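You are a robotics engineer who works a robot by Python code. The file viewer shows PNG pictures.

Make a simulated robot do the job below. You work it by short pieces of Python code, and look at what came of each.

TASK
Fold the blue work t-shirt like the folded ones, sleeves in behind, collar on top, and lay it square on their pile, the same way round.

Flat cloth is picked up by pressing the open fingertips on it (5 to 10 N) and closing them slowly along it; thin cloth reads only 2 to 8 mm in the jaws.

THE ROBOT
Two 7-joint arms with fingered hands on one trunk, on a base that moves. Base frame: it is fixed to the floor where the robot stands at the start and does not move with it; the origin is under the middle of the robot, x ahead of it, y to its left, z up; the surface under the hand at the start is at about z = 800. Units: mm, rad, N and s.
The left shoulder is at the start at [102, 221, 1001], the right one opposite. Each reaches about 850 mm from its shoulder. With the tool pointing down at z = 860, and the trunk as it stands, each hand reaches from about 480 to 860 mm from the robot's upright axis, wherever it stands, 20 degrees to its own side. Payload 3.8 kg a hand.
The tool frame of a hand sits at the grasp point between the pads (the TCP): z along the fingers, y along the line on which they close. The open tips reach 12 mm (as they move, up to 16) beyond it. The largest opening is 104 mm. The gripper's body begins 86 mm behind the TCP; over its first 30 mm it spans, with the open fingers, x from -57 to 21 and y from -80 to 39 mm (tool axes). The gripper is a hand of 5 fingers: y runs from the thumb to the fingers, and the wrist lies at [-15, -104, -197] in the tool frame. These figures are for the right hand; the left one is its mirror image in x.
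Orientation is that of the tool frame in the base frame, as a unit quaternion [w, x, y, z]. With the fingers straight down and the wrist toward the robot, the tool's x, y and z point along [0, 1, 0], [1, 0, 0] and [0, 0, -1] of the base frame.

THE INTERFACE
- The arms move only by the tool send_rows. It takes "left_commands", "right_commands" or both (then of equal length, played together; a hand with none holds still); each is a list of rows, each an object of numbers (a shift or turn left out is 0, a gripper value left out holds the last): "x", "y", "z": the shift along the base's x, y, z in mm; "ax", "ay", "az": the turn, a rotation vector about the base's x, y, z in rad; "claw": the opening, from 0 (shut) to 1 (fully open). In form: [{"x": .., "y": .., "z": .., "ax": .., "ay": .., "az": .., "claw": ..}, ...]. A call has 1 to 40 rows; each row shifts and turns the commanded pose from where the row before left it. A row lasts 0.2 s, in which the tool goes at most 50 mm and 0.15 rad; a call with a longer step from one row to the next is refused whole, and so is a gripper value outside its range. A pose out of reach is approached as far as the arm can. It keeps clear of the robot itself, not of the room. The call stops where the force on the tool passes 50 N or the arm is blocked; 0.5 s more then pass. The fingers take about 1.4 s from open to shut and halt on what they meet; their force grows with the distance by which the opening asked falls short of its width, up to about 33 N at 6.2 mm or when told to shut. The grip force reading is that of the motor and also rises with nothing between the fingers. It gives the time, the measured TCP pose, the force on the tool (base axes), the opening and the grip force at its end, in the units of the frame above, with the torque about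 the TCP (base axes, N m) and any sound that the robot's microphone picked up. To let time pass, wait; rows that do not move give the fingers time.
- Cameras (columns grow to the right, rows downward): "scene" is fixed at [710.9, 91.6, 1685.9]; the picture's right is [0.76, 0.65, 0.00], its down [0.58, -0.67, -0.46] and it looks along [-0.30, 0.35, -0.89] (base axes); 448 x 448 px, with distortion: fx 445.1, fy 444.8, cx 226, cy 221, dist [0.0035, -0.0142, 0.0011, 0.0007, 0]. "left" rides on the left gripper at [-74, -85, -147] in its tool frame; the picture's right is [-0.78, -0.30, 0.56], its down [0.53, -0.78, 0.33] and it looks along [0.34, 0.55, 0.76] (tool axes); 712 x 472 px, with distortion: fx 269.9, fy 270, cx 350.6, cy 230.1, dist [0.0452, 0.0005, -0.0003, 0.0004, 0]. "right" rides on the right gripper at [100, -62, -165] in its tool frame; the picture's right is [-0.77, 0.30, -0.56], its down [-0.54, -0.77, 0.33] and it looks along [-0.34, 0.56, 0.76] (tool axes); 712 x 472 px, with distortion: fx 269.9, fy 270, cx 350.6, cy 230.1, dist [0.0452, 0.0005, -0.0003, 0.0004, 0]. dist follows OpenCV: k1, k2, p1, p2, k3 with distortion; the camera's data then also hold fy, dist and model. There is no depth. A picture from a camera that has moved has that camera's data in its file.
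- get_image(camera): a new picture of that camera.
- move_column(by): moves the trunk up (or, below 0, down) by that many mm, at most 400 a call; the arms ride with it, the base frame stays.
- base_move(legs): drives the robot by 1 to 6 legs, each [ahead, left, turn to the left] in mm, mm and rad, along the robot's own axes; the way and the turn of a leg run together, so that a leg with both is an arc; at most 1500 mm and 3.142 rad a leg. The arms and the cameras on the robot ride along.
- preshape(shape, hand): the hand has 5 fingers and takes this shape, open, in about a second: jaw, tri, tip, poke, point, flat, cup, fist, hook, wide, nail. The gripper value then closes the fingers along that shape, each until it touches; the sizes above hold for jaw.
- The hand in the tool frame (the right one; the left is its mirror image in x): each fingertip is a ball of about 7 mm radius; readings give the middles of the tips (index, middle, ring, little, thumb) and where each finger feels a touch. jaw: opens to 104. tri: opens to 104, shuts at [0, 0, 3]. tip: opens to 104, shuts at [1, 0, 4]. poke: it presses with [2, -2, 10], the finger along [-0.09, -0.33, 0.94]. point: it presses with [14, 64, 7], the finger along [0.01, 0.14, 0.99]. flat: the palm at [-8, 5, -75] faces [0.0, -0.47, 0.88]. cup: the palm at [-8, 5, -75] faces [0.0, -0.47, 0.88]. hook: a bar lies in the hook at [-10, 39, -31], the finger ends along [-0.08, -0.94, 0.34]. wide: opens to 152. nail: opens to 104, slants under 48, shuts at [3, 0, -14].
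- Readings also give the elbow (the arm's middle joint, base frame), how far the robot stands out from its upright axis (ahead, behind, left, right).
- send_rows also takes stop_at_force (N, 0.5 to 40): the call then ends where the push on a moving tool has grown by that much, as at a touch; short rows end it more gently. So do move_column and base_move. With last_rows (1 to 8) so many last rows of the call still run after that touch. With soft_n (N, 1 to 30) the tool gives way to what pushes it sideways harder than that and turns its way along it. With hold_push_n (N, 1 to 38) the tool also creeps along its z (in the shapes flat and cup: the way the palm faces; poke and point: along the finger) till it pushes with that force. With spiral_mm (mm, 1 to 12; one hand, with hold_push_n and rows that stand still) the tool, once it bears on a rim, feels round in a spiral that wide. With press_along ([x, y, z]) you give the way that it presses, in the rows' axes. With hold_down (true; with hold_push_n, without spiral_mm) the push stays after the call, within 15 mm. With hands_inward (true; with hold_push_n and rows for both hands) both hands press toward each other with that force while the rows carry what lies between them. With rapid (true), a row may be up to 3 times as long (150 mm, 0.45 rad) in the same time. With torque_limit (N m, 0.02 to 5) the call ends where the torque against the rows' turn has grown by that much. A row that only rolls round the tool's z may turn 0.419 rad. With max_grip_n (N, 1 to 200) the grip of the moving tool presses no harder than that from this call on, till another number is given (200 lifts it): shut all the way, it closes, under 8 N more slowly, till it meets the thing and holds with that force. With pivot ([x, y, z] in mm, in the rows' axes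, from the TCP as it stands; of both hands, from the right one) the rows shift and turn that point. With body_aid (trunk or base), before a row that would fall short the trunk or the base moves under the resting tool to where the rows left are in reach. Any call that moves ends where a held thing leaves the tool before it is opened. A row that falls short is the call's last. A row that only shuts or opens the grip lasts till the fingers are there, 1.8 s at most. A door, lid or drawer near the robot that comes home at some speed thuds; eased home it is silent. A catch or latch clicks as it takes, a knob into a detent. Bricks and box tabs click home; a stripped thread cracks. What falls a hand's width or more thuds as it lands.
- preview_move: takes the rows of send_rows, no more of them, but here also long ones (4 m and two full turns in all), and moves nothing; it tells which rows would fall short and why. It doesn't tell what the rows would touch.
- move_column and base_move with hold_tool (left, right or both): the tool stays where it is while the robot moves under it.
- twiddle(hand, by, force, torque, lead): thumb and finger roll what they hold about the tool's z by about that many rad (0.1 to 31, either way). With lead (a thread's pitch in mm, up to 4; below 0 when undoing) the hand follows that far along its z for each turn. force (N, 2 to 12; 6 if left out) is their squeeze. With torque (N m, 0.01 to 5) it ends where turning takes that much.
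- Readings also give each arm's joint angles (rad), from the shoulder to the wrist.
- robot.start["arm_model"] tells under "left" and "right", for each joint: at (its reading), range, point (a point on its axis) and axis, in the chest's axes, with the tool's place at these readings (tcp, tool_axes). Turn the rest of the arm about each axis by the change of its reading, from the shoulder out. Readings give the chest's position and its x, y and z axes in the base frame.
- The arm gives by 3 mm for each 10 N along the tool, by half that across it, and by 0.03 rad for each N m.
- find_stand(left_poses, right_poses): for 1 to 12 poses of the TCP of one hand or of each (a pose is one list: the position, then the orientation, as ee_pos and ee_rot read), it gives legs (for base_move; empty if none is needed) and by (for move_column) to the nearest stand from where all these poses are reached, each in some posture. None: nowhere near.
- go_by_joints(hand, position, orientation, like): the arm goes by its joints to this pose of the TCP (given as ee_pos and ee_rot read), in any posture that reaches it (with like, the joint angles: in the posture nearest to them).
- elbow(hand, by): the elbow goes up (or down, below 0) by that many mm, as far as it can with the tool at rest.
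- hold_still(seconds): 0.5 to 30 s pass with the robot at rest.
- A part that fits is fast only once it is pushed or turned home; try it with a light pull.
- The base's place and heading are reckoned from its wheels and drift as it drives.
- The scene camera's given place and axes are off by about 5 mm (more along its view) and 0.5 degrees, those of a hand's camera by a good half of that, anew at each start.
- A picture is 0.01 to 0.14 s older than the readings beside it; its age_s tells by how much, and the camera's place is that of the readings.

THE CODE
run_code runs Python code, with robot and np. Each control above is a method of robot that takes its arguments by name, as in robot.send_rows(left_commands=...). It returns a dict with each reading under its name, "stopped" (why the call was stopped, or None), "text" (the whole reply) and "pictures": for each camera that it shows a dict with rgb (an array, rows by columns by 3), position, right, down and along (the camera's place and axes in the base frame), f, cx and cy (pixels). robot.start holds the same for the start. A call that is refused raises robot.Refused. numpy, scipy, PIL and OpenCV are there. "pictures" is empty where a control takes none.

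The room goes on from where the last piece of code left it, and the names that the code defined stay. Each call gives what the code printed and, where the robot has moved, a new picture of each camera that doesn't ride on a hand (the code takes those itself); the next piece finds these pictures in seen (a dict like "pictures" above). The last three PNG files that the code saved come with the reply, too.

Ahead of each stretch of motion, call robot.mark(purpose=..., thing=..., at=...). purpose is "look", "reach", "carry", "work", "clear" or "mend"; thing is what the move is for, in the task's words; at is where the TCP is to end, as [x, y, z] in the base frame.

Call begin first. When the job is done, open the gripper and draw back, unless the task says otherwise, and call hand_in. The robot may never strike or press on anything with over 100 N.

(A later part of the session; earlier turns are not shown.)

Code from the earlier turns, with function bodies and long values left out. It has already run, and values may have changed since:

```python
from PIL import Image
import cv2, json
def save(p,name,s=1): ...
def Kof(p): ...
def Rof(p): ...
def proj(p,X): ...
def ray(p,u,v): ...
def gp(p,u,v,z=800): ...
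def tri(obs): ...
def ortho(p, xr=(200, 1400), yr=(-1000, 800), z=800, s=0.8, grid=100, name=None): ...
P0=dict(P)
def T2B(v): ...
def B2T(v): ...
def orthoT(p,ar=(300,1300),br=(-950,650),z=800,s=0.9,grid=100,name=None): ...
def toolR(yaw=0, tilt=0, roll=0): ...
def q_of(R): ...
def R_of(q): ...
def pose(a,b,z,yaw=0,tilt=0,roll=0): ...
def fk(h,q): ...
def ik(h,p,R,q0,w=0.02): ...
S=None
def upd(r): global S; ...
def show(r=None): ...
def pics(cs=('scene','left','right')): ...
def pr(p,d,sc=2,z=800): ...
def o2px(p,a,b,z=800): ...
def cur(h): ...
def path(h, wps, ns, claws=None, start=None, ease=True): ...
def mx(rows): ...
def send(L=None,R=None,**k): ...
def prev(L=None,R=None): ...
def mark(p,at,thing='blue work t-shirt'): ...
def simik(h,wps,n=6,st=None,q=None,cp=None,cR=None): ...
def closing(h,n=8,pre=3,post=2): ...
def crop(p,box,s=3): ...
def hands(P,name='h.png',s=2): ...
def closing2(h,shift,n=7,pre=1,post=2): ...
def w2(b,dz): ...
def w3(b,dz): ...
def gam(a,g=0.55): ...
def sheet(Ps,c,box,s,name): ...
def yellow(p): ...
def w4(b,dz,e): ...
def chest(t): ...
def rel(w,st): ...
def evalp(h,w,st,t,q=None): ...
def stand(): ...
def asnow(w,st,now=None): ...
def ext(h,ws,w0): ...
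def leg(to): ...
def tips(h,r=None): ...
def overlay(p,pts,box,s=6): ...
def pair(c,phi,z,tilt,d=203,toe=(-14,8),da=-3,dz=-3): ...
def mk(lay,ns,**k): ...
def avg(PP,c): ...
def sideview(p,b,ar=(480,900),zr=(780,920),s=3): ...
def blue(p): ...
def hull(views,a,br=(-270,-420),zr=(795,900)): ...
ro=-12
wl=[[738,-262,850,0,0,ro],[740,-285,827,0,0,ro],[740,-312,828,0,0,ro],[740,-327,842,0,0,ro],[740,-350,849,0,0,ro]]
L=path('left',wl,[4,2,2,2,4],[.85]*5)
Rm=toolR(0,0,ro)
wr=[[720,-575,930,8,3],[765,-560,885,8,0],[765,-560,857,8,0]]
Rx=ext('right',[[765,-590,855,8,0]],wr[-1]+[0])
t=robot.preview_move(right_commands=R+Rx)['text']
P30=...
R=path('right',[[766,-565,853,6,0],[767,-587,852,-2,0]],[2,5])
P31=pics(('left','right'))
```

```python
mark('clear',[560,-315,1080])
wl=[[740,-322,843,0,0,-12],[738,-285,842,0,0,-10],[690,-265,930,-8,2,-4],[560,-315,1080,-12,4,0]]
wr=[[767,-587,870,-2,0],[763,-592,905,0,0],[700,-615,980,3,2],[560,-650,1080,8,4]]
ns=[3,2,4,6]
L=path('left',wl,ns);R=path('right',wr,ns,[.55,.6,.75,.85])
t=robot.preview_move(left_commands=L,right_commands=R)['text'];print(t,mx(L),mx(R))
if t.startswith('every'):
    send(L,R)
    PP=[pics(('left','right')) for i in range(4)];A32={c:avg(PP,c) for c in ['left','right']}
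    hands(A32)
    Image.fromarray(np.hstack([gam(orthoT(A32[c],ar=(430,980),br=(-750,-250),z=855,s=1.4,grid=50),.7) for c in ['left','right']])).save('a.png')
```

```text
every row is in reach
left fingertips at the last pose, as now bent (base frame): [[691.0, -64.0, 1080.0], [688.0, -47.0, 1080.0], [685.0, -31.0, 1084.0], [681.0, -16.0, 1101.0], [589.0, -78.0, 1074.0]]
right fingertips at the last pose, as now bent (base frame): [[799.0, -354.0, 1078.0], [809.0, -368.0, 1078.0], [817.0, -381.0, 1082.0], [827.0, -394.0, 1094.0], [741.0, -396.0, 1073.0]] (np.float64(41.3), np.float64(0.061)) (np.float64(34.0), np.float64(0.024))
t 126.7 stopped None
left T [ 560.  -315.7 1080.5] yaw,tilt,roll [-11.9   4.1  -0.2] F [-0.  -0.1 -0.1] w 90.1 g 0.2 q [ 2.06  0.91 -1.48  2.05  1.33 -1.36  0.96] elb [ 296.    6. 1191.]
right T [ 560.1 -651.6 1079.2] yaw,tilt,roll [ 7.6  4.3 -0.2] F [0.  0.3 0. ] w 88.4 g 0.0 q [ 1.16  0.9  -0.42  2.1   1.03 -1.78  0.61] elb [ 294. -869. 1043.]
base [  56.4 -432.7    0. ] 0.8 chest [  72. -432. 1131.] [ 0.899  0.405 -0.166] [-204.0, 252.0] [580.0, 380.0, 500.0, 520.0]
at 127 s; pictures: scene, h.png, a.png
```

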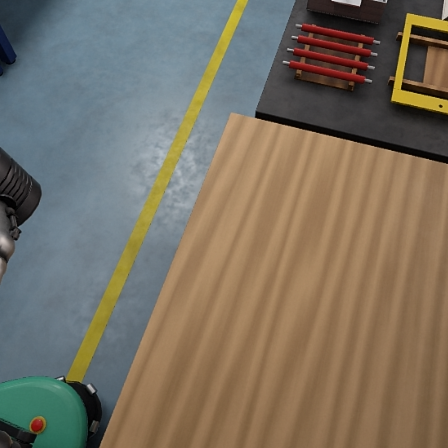

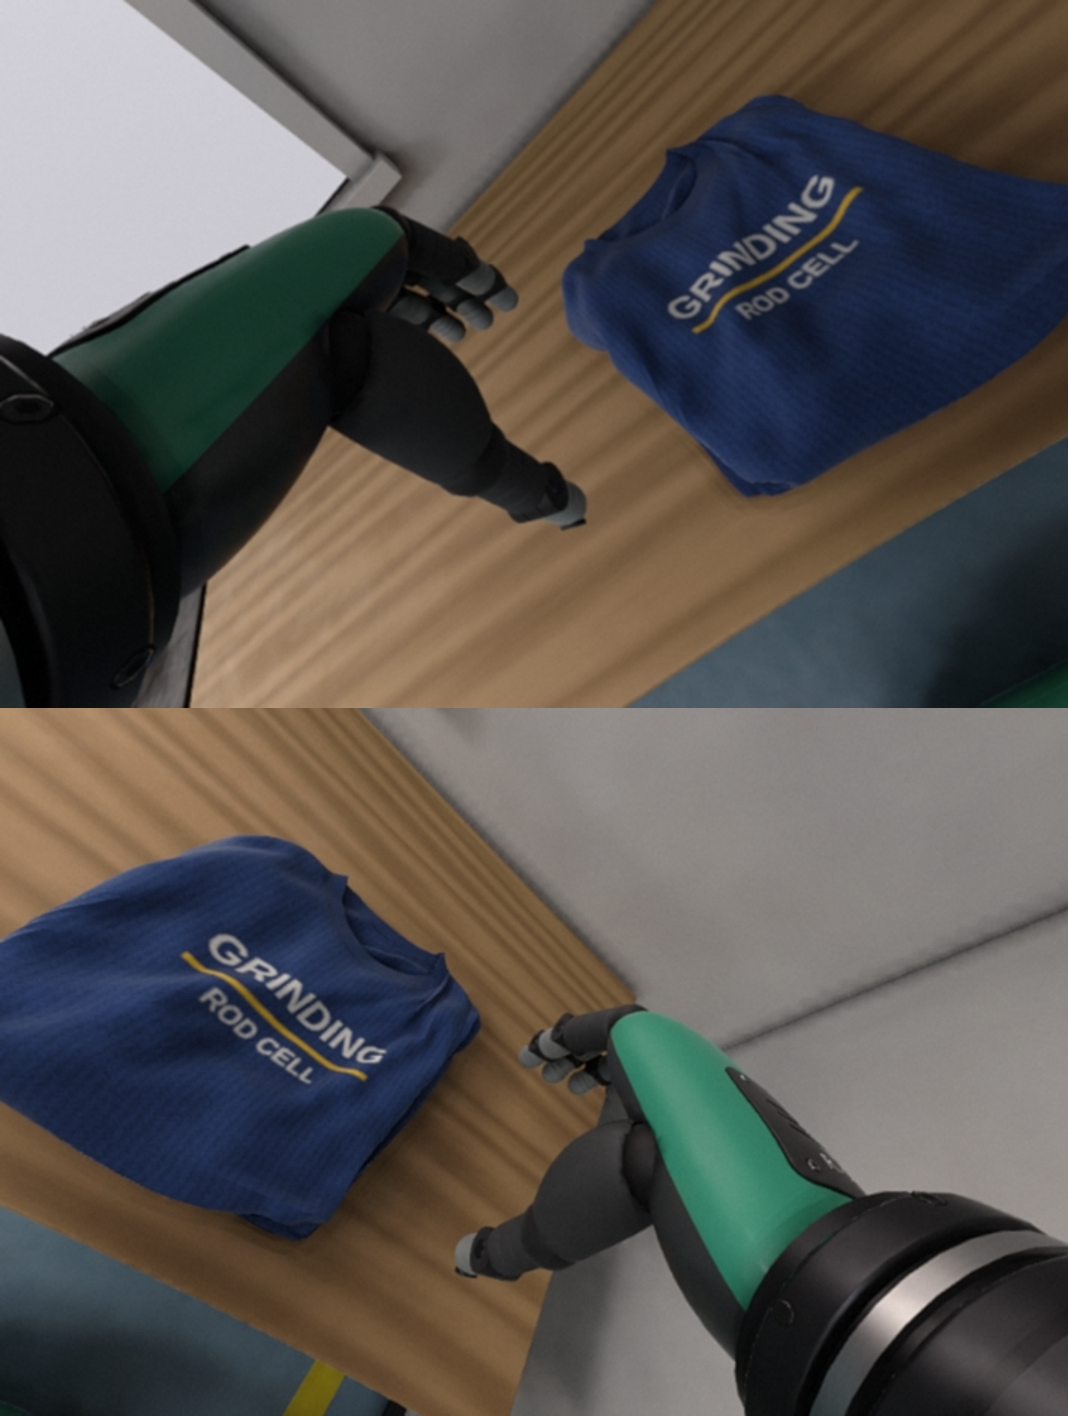

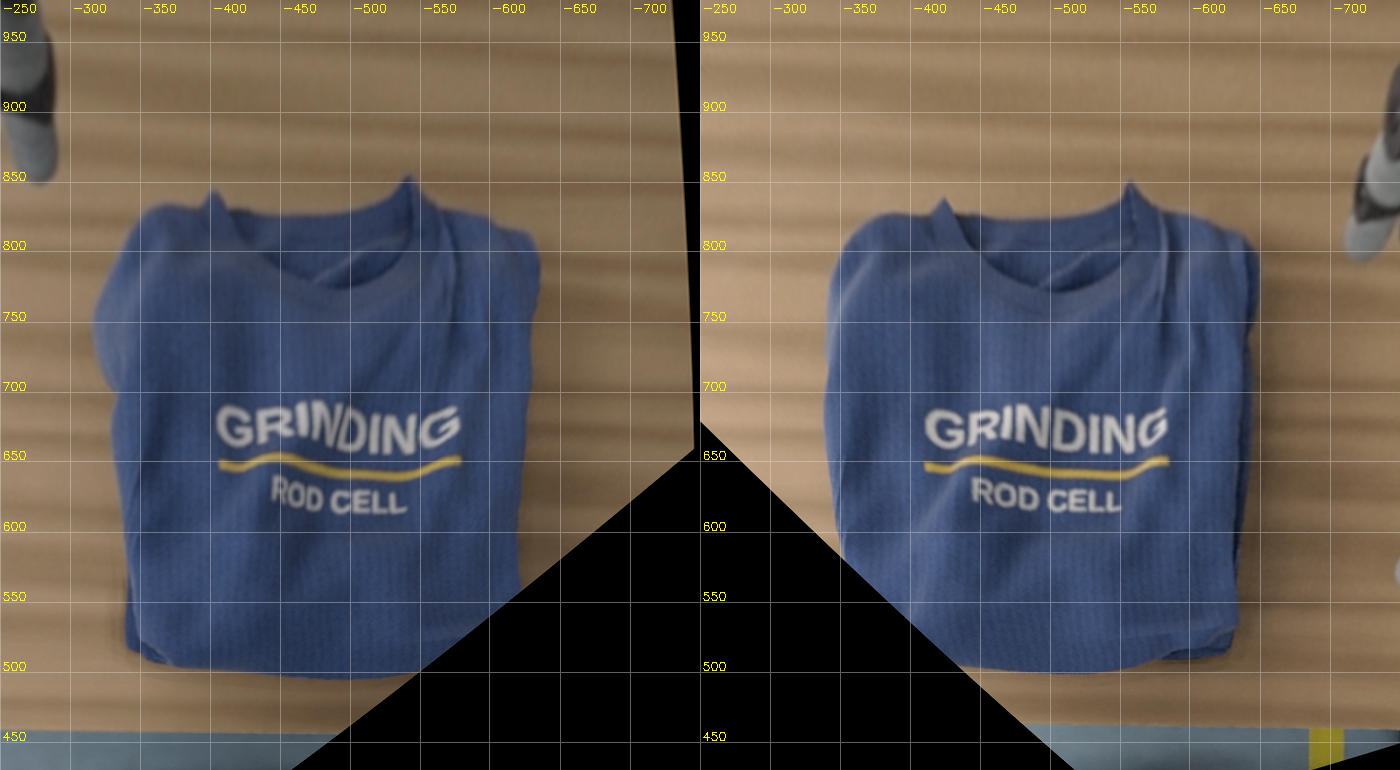

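```python
pL=A32['left'];pR=dict(A32['right']);pR['position']=pR['position']+T2B([-3,14,3])
def og(p,z): 
    return cv2.cvtColor(orthoT(p,ar=(480,880),br=(-670,-290),z=z,s=1,grid=0),cv2.COLOR_RGB2GRAY).astype(np.float32)
def hp(a): 
    a=np.log(a+5);return cv2.GaussianBlur(a,(0,0),1.2)-cv2.GaussianBlur(a,(0,0),9)
zs=np.arange(825,905,2.);sc=[]
for z in zs:
    a,b=hp(og(pL,z)),hp(og(pR,z));G=lambda x:cv2.GaussianBlur(x,(0,0),9)
    sc.append(G(a*b)/np.sqrt(G(a*a)*G(b*b)+1e-12))
sc=np.array(sc);H=zs[sc.argmax(0)];C=sc.max(0)
print('    ',*[f'{b:5d}' for b in range(-350,-631,-28)])
for a in range(830,500,-30):
    print(a,' ',*[(f'{H[880-a,-290-b]:5.0f}' if C[880-a,-290-b]>.6 else '    .') for b in range(-350,-631,-28)])
for a in range(530,830,30):
    m,bb,zz=hull([pL,pR],a,br=(-270,-700),zr=(825,885));i,j=np.where(m)
    if len(j): print(a,bb[j.min()],zz[i[j==j.min()]].mean().round(),bb[j.max()],zz[i[j==j.max()]].mean().round())
Image.fromarray(gam(crop(A32['left'],(345,45,712,350),4),.6)).save('a.png')
Image.fromarray(gam(crop(A32['right'],(0,70,350,370),4),.6)).save('b.png')
```

```text
-350  -378  -406  -434  -462  -490  -518  -546  -574  -602  -630
830     883   881     .   869   873   873   827   855   857   857   857
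800     859   865   851     .   887   891   839   845   859   861   855
770     863   865   903   861   865   903   845   859   865     .   853
740     873   877   871   863   865   861   865   867   867     .   853
710     885   877   873   865   871   871   863   863   865     .   853
680     875   873   871   867   875     .   857   857   867     .   849
650     877   873   873   869   875   863   855   857   869     .   849
620     877   871   877   881   867   861   859   861   869     .   847
590       .   869   879   881   867   861   861   871   867     .     .
560       .     .   881   879   873   873   875   871     .     .     .
530       .     .     .     .   871   865   871     .     .     .     .
530 -338.0 826.0 -620.0 827.0
560 -340.0 829.0 -624.0 827.0
590 -340.0 840.0 -624.0 827.0
620 -337.0 843.0 -627.0 828.0
650 -333.0 851.0 -632.0 826.0
680 -329.0 829.0 -633.0 830.0
710 -327.0 855.0 -635.0 826.0
740 -319.0 838.0 -633.0 828.0
770 -316.0 828.0 -636.0 836.0
800 -323.0 826.0 -639.0 828.0
at 127 s; pictures: a.png, b.png
```

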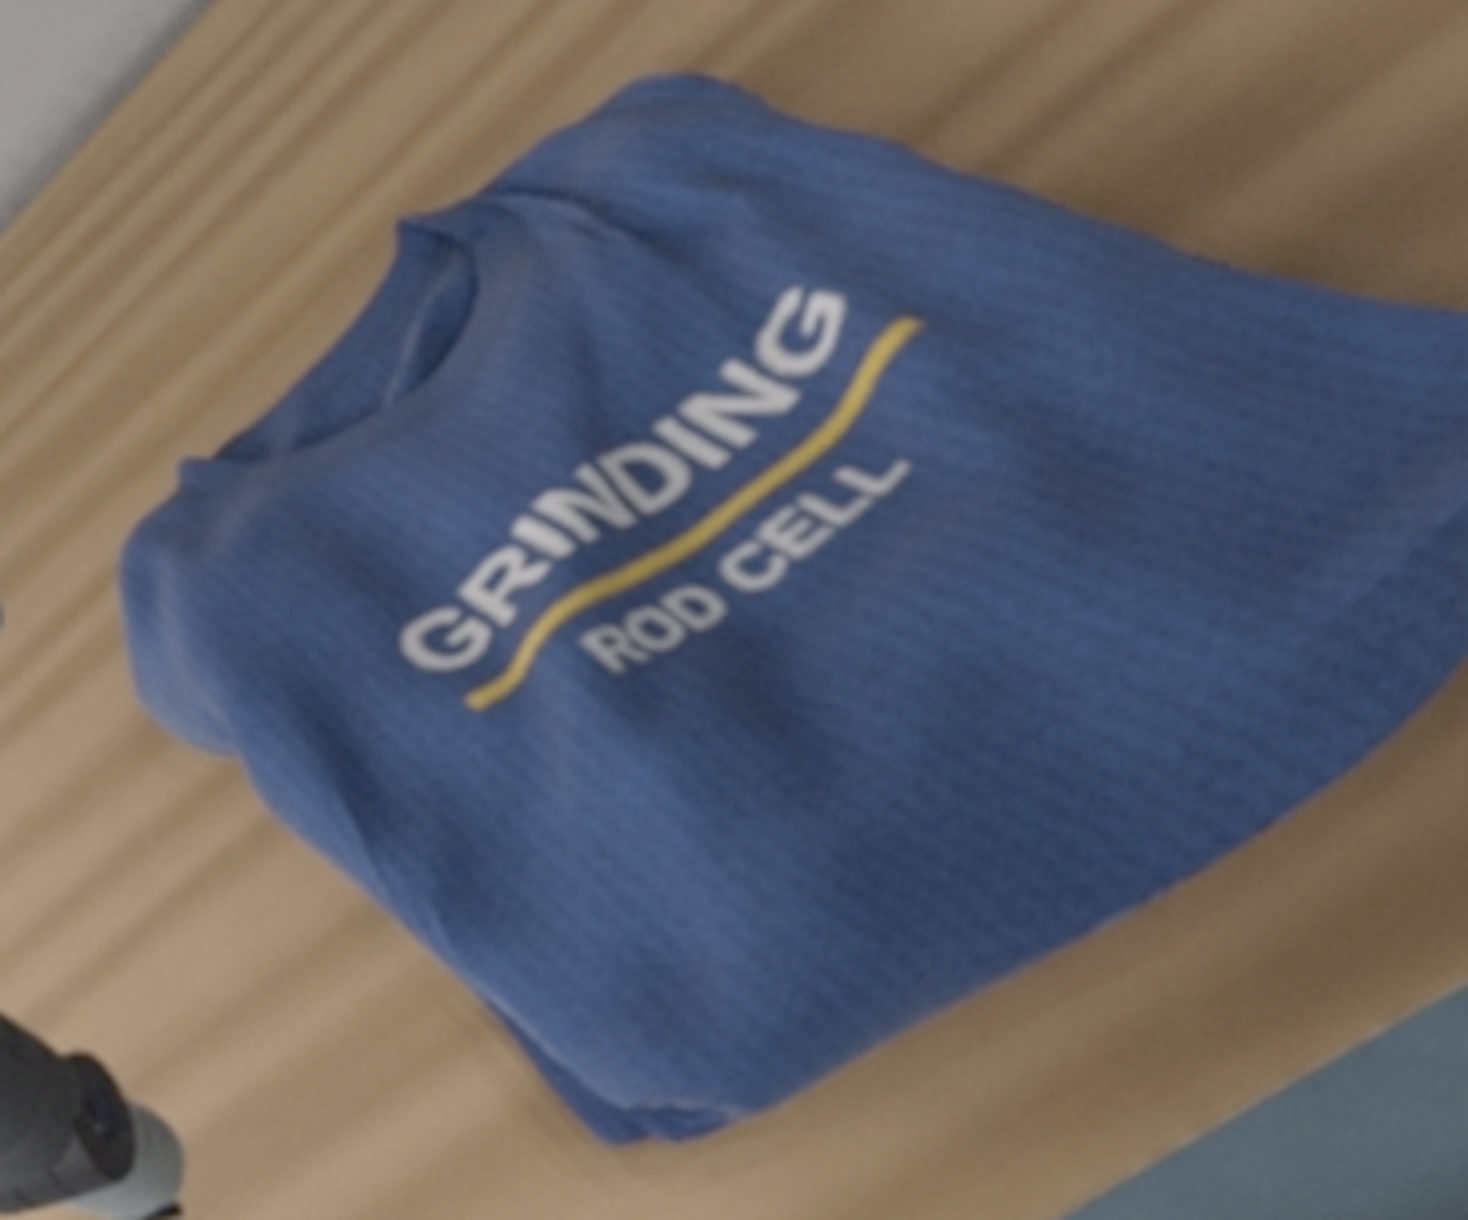

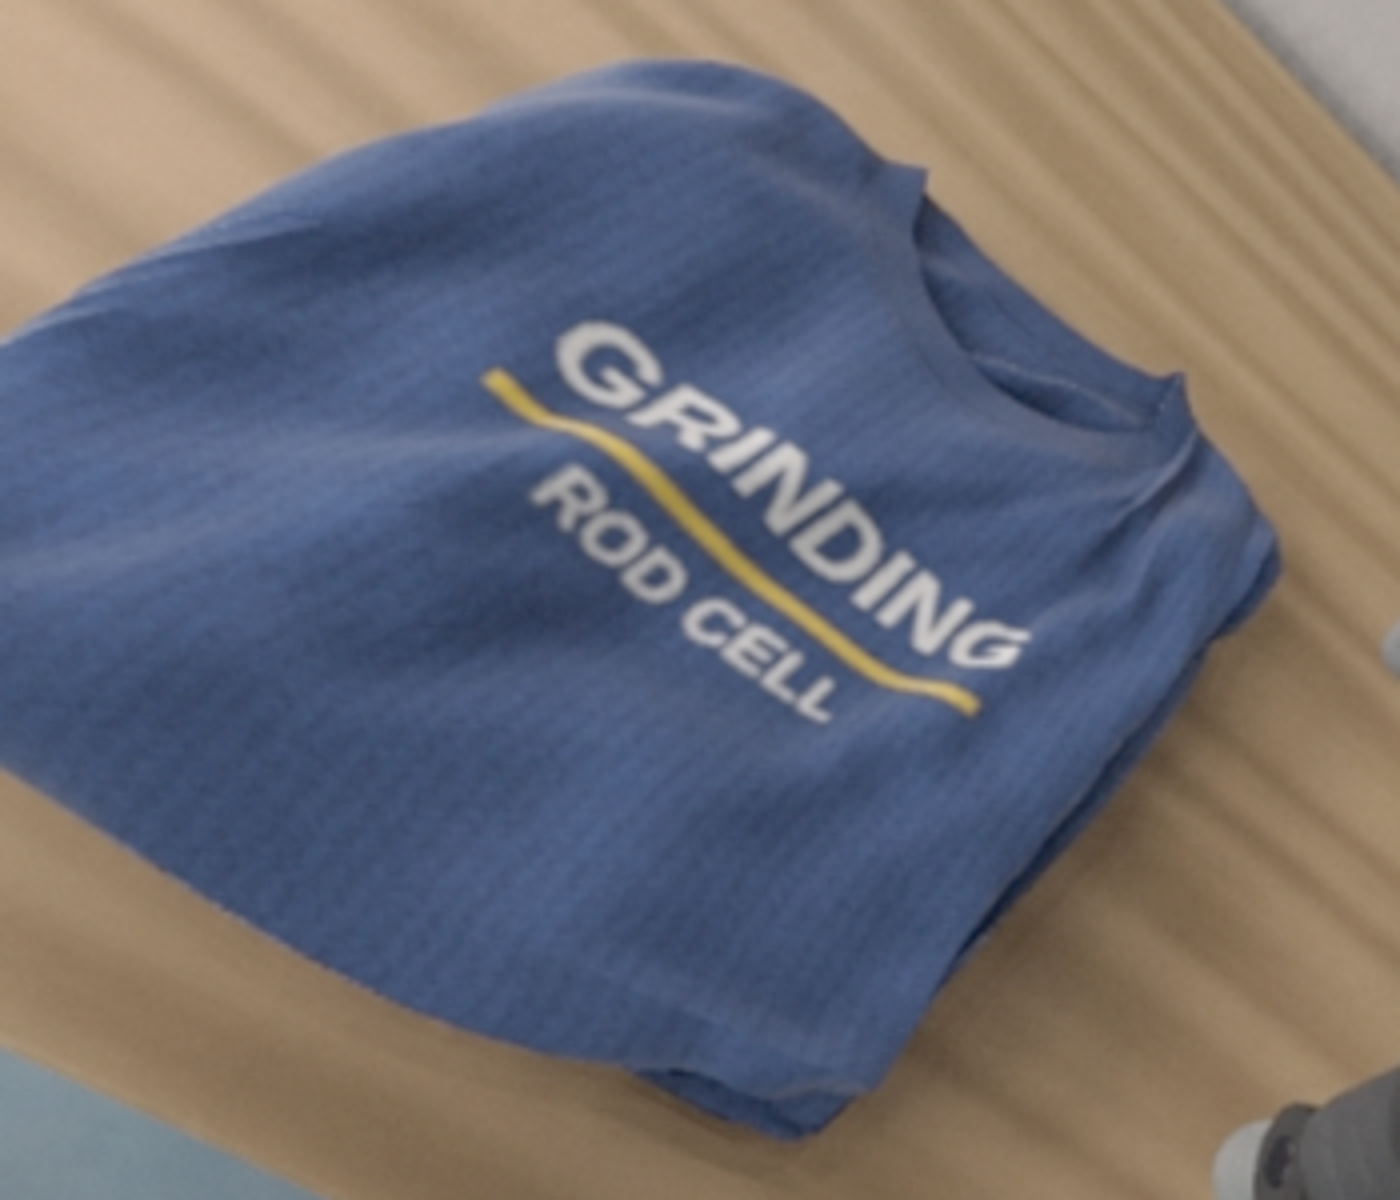

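```python
wl=[[700,-280,930,-4,1,-8],[758,-272,850,0,0,-12],[760,-290,828,0,0,-12],[760,-313,828,0,0,-12],[760,-328,842,0,0,-12],[760,-353,849,0,0,-12]]
wr=[[695,-690,930,3,1,8],[753,-698,848,0,0,12],[755,-682,826,0,0,12],[755,-658,826,0,0,12],[755,-644,839,0,0,12],[755,-621,846,0,0,12]]
ns=[6,3,2,2,2,4]
L=path('left',wl,ns,[.45,.3,.3,.3,.3,.3]);R=path('right',wr,ns,[.7,.6,.6,.6,.6,.6])
wl2=[[760,-325,843,0,0,-12],[758,-288,842,0,0,-10],[690,-275,930,-8,2,-4],[560,-315,1080,-12,4,0]]
wr2=[[755,-648,841,0,0,12],[753,-684,841,0,0,10],[690,-690,930,4,2,4],[560,-650,1080,8,4,0]]
L2=path('left',wl2,[3,2,4,6],start=wl[-1]);R2=path('right',wr2,[3,2,4,6],start=wr[-1])
t=robot.preview_move(left_commands=L+L2,right_commands=R+R2)['text'];print(t,mx(L),mx(R),mx(L2),mx(R2))
if t.startswith('every'):
    mark('mend',wl[-1]);send(L,R)
    P33=pics(('left','right'));hands(P33,'h0.png')
    mark('clear',wl2[-1])
    send(path('left',wl2,[3,2,4,6],[.3,.3,.6,1.]),path('right',wr2,[3,2,4,6],[.6,.6,.8,1.]))
    PP=[pics(('left','right')) for i in range(4)];A34={c:avg(PP,c) for c in ['left','right']}
    hands(A34)
    Image.fromarray(np.hstack([gam(orthoT(A34[c],ar=(430,980),br=(-750,-250),z=855,s=1.4,grid=50),.7) for c in ['left','right']])).save('a.png')
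```

```text
every row is in reach
left fingertips at the last pose, as now bent (base frame): [[691.0, -63.0, 1079.0], [687.0, -47.0, 1079.0], [685.0, -31.0, 1083.0], [681.0, -15.0, 1100.0], [589.0, -78.0, 1073.0]]
right fingertips at the last pose, as now bent (base frame): [[812.0, -344.0, 1079.0], [821.0, -358.0, 1079.0], [831.0, -372.0, 1083.0], [837.0, -386.0, 1099.0], [728.0, -402.0, 1073.0]] (np.float64(41.2), np.float64(0.045)) (np.float64(42.0), np.float64(0.04)) (np.float64(40.4), np.float64(0.061)) (np.float64(39.8), np.float64(0.042))
t 130.9 stopped None
left T [ 760.8 -352.6  848.9] yaw,tilt,roll [  0.    0.2 -11.7] F [-0.1  0.6  0.4] w 31.0 g 0.0 q [ 1.62  0.4  -1.64  1.09  1.18 -0.82  0.9 ] elb [ 385. -118. 1089.]
right T [ 755.1 -620.8  845.9] yaw,tilt,roll [ 0.1 -0.  11.9] F [-0.4 -0.4  0.7] w 63.4 g 0.1 q [ 1.07  0.48 -0.62  1.22  0.74 -1.14  0.43] elb [ 340. -770.  977.]
base [  56.4 -432.7    0. ] 0.7 chest [  72. -432. 1130.] [ 0.899  0.405 -0.167] [-204.0, 252.0] [770.0, 380.0, 380.0, 420.0]
t 134.4 stopped None
left T [ 559.4 -315.5 1080.1] yaw,tilt,roll [-11.9   3.8  -0.5] F [-0.2  0.2 -0.3] w 96.7 g 0.0 q [ 2.06  0.91 -1.48  2.04  1.34 -1.36  0.96] elb [ 295.    6. 1191.]
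right T [ 560.3 -650.5 1079.9] yaw,tilt,roll [ 7.9  3.7 -0. ] F [-0.   0.4  0.3] w 103.6 g 0.1 q [ 1.18  0.88 -0.42  2.09  1.04 -1.8   0.61] elb [ 297. -867. 1043.]
base [  56.4 -432.7    0. ] 0.8 chest [  72. -432. 1131.] [ 0.899  0.405 -0.167] [-204.0, 252.0] [580.0, 380.0, 500.0, 520.0]
at 134 s; pictures: scene, h0.png, h.png, a.png
```

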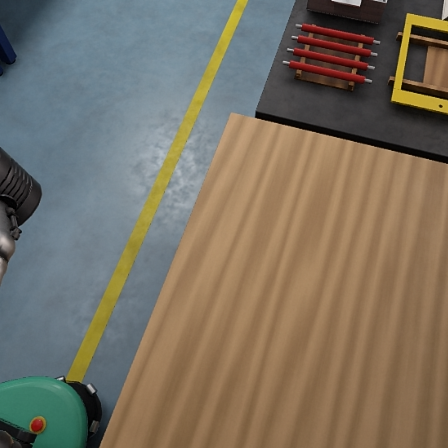

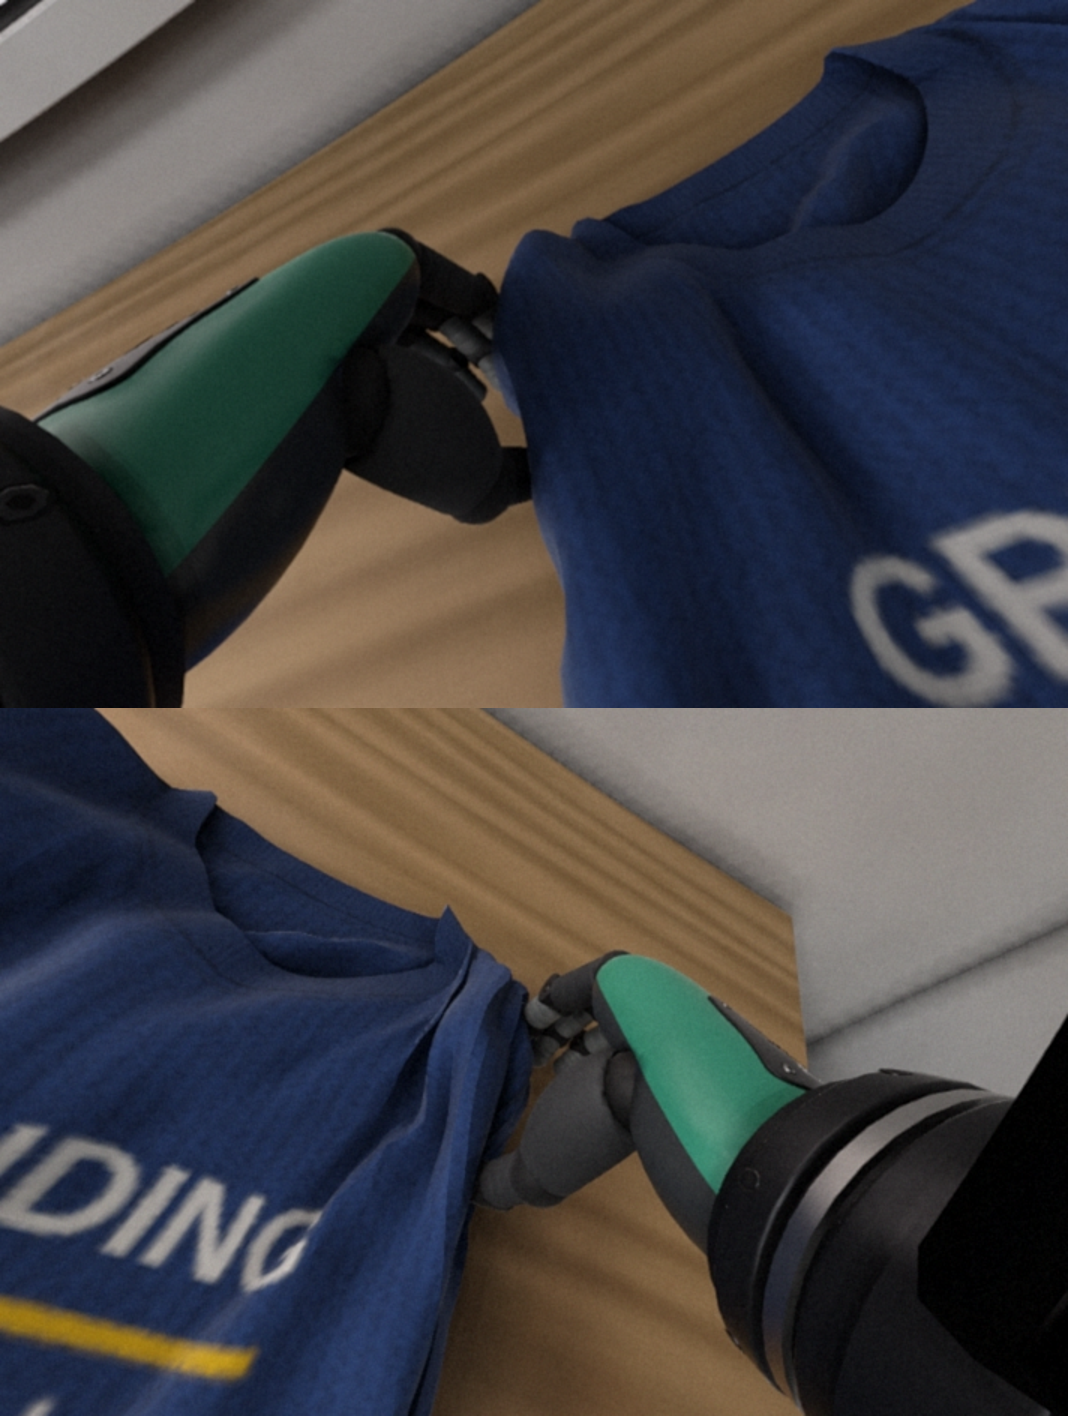

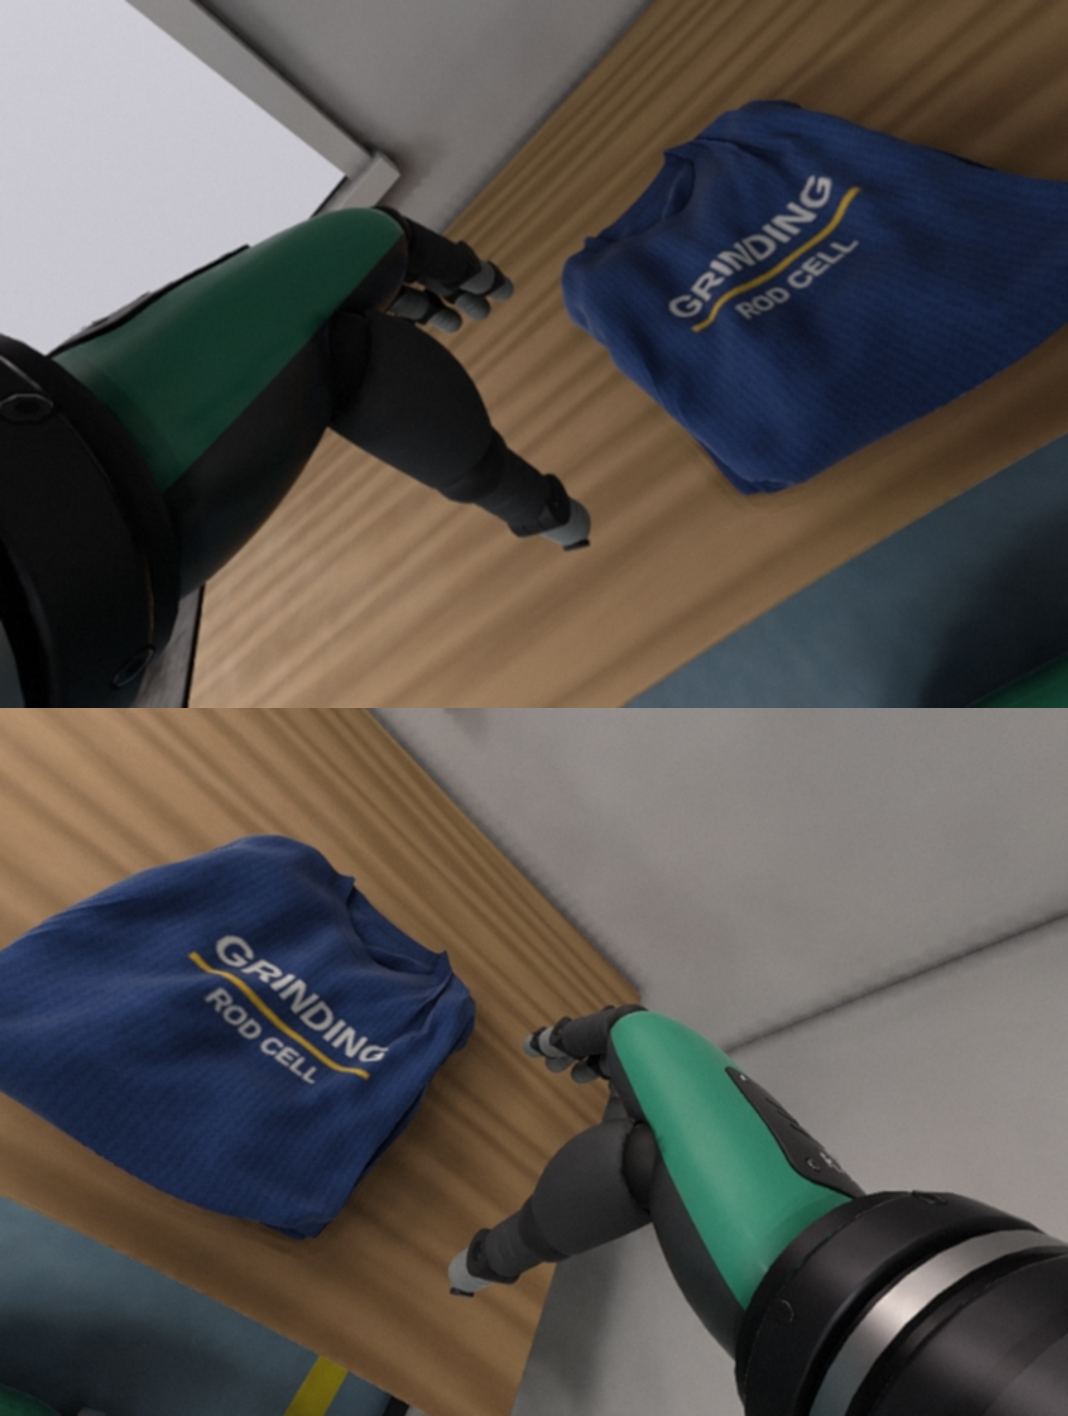

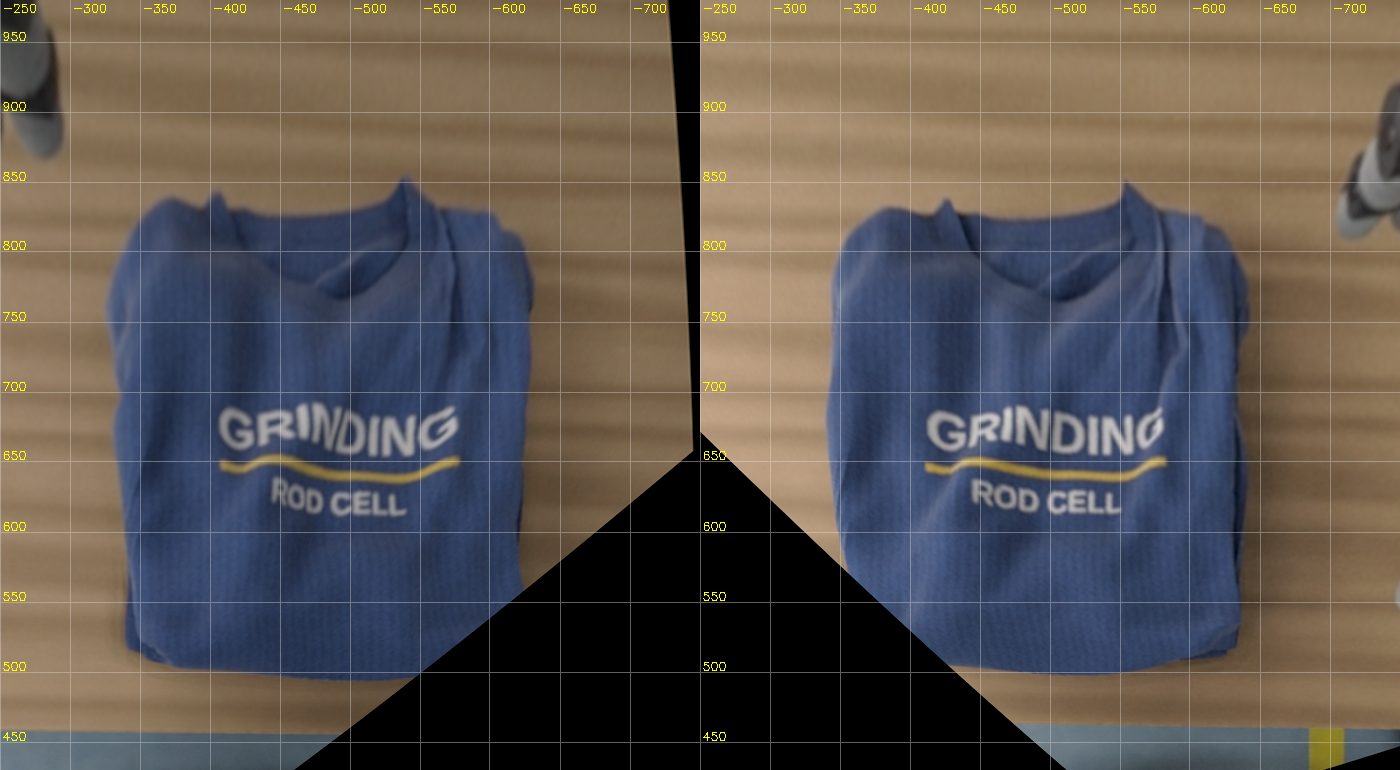

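```python
pL=A34['left'];pR=dict(A34['right']);pR['position']=pR['position']+T2B([-3,14,3])
for a in range(530,830,45):
    m,bb,zz=hull([pL,pR],a,br=(-270,-700),zr=(828,885));i,j=np.where(m)
    if len(j): print(a,bb[j.min()],bb[j.max()],bb[j.min()]-bb[j.max()])
sc=[]
for z in zs:
    a,b=hp(og(pL,z)),hp(og(pR,z));G=lambda x:cv2.GaussianBlur(x,(0,0),9)
    sc.append(G(a*b)/np.sqrt(G(a*a)*G(b*b)+1e-12))
sc=np.array(sc);H=zs[sc.argmax(0)];C=sc.max(0);h=H[130:330,60:310][C[130:330,60:310]>.7]
print('top z',np.percentile(h,[10,50,90]))
s=pics(('scene',))['scene']
Image.fromarray(np.hstack([crop(P0['scene'],(230,0,448,170),3),crop(s,(230,0,448,170),3)])).save('a.png')
```

```text
530 -339.0 -623.0 284.0
575 -341.0 -624.0 283.0
620 -338.0 -628.0 290.0
665 -332.0 -629.0 297.0
710 -334.0 -622.0 288.0
755 -328.0 -628.0 300.0
800 -330.0 -628.0 298.0
top z [859. 871. 879.]
at 136 s; pictures: a.png
```

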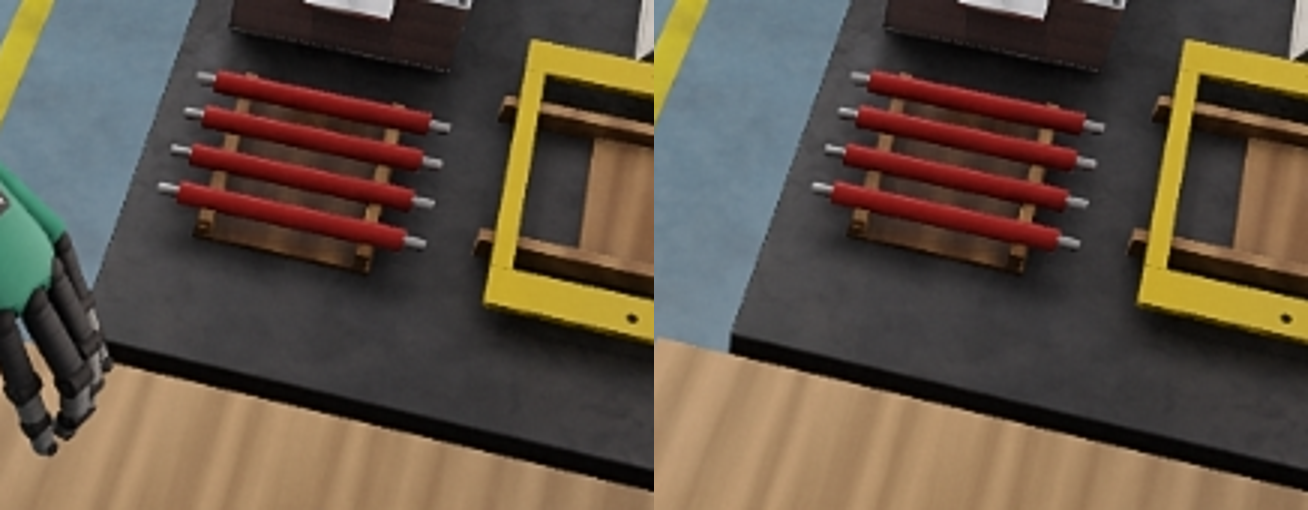

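Request:
hand_in()

```text
Handed in.
```

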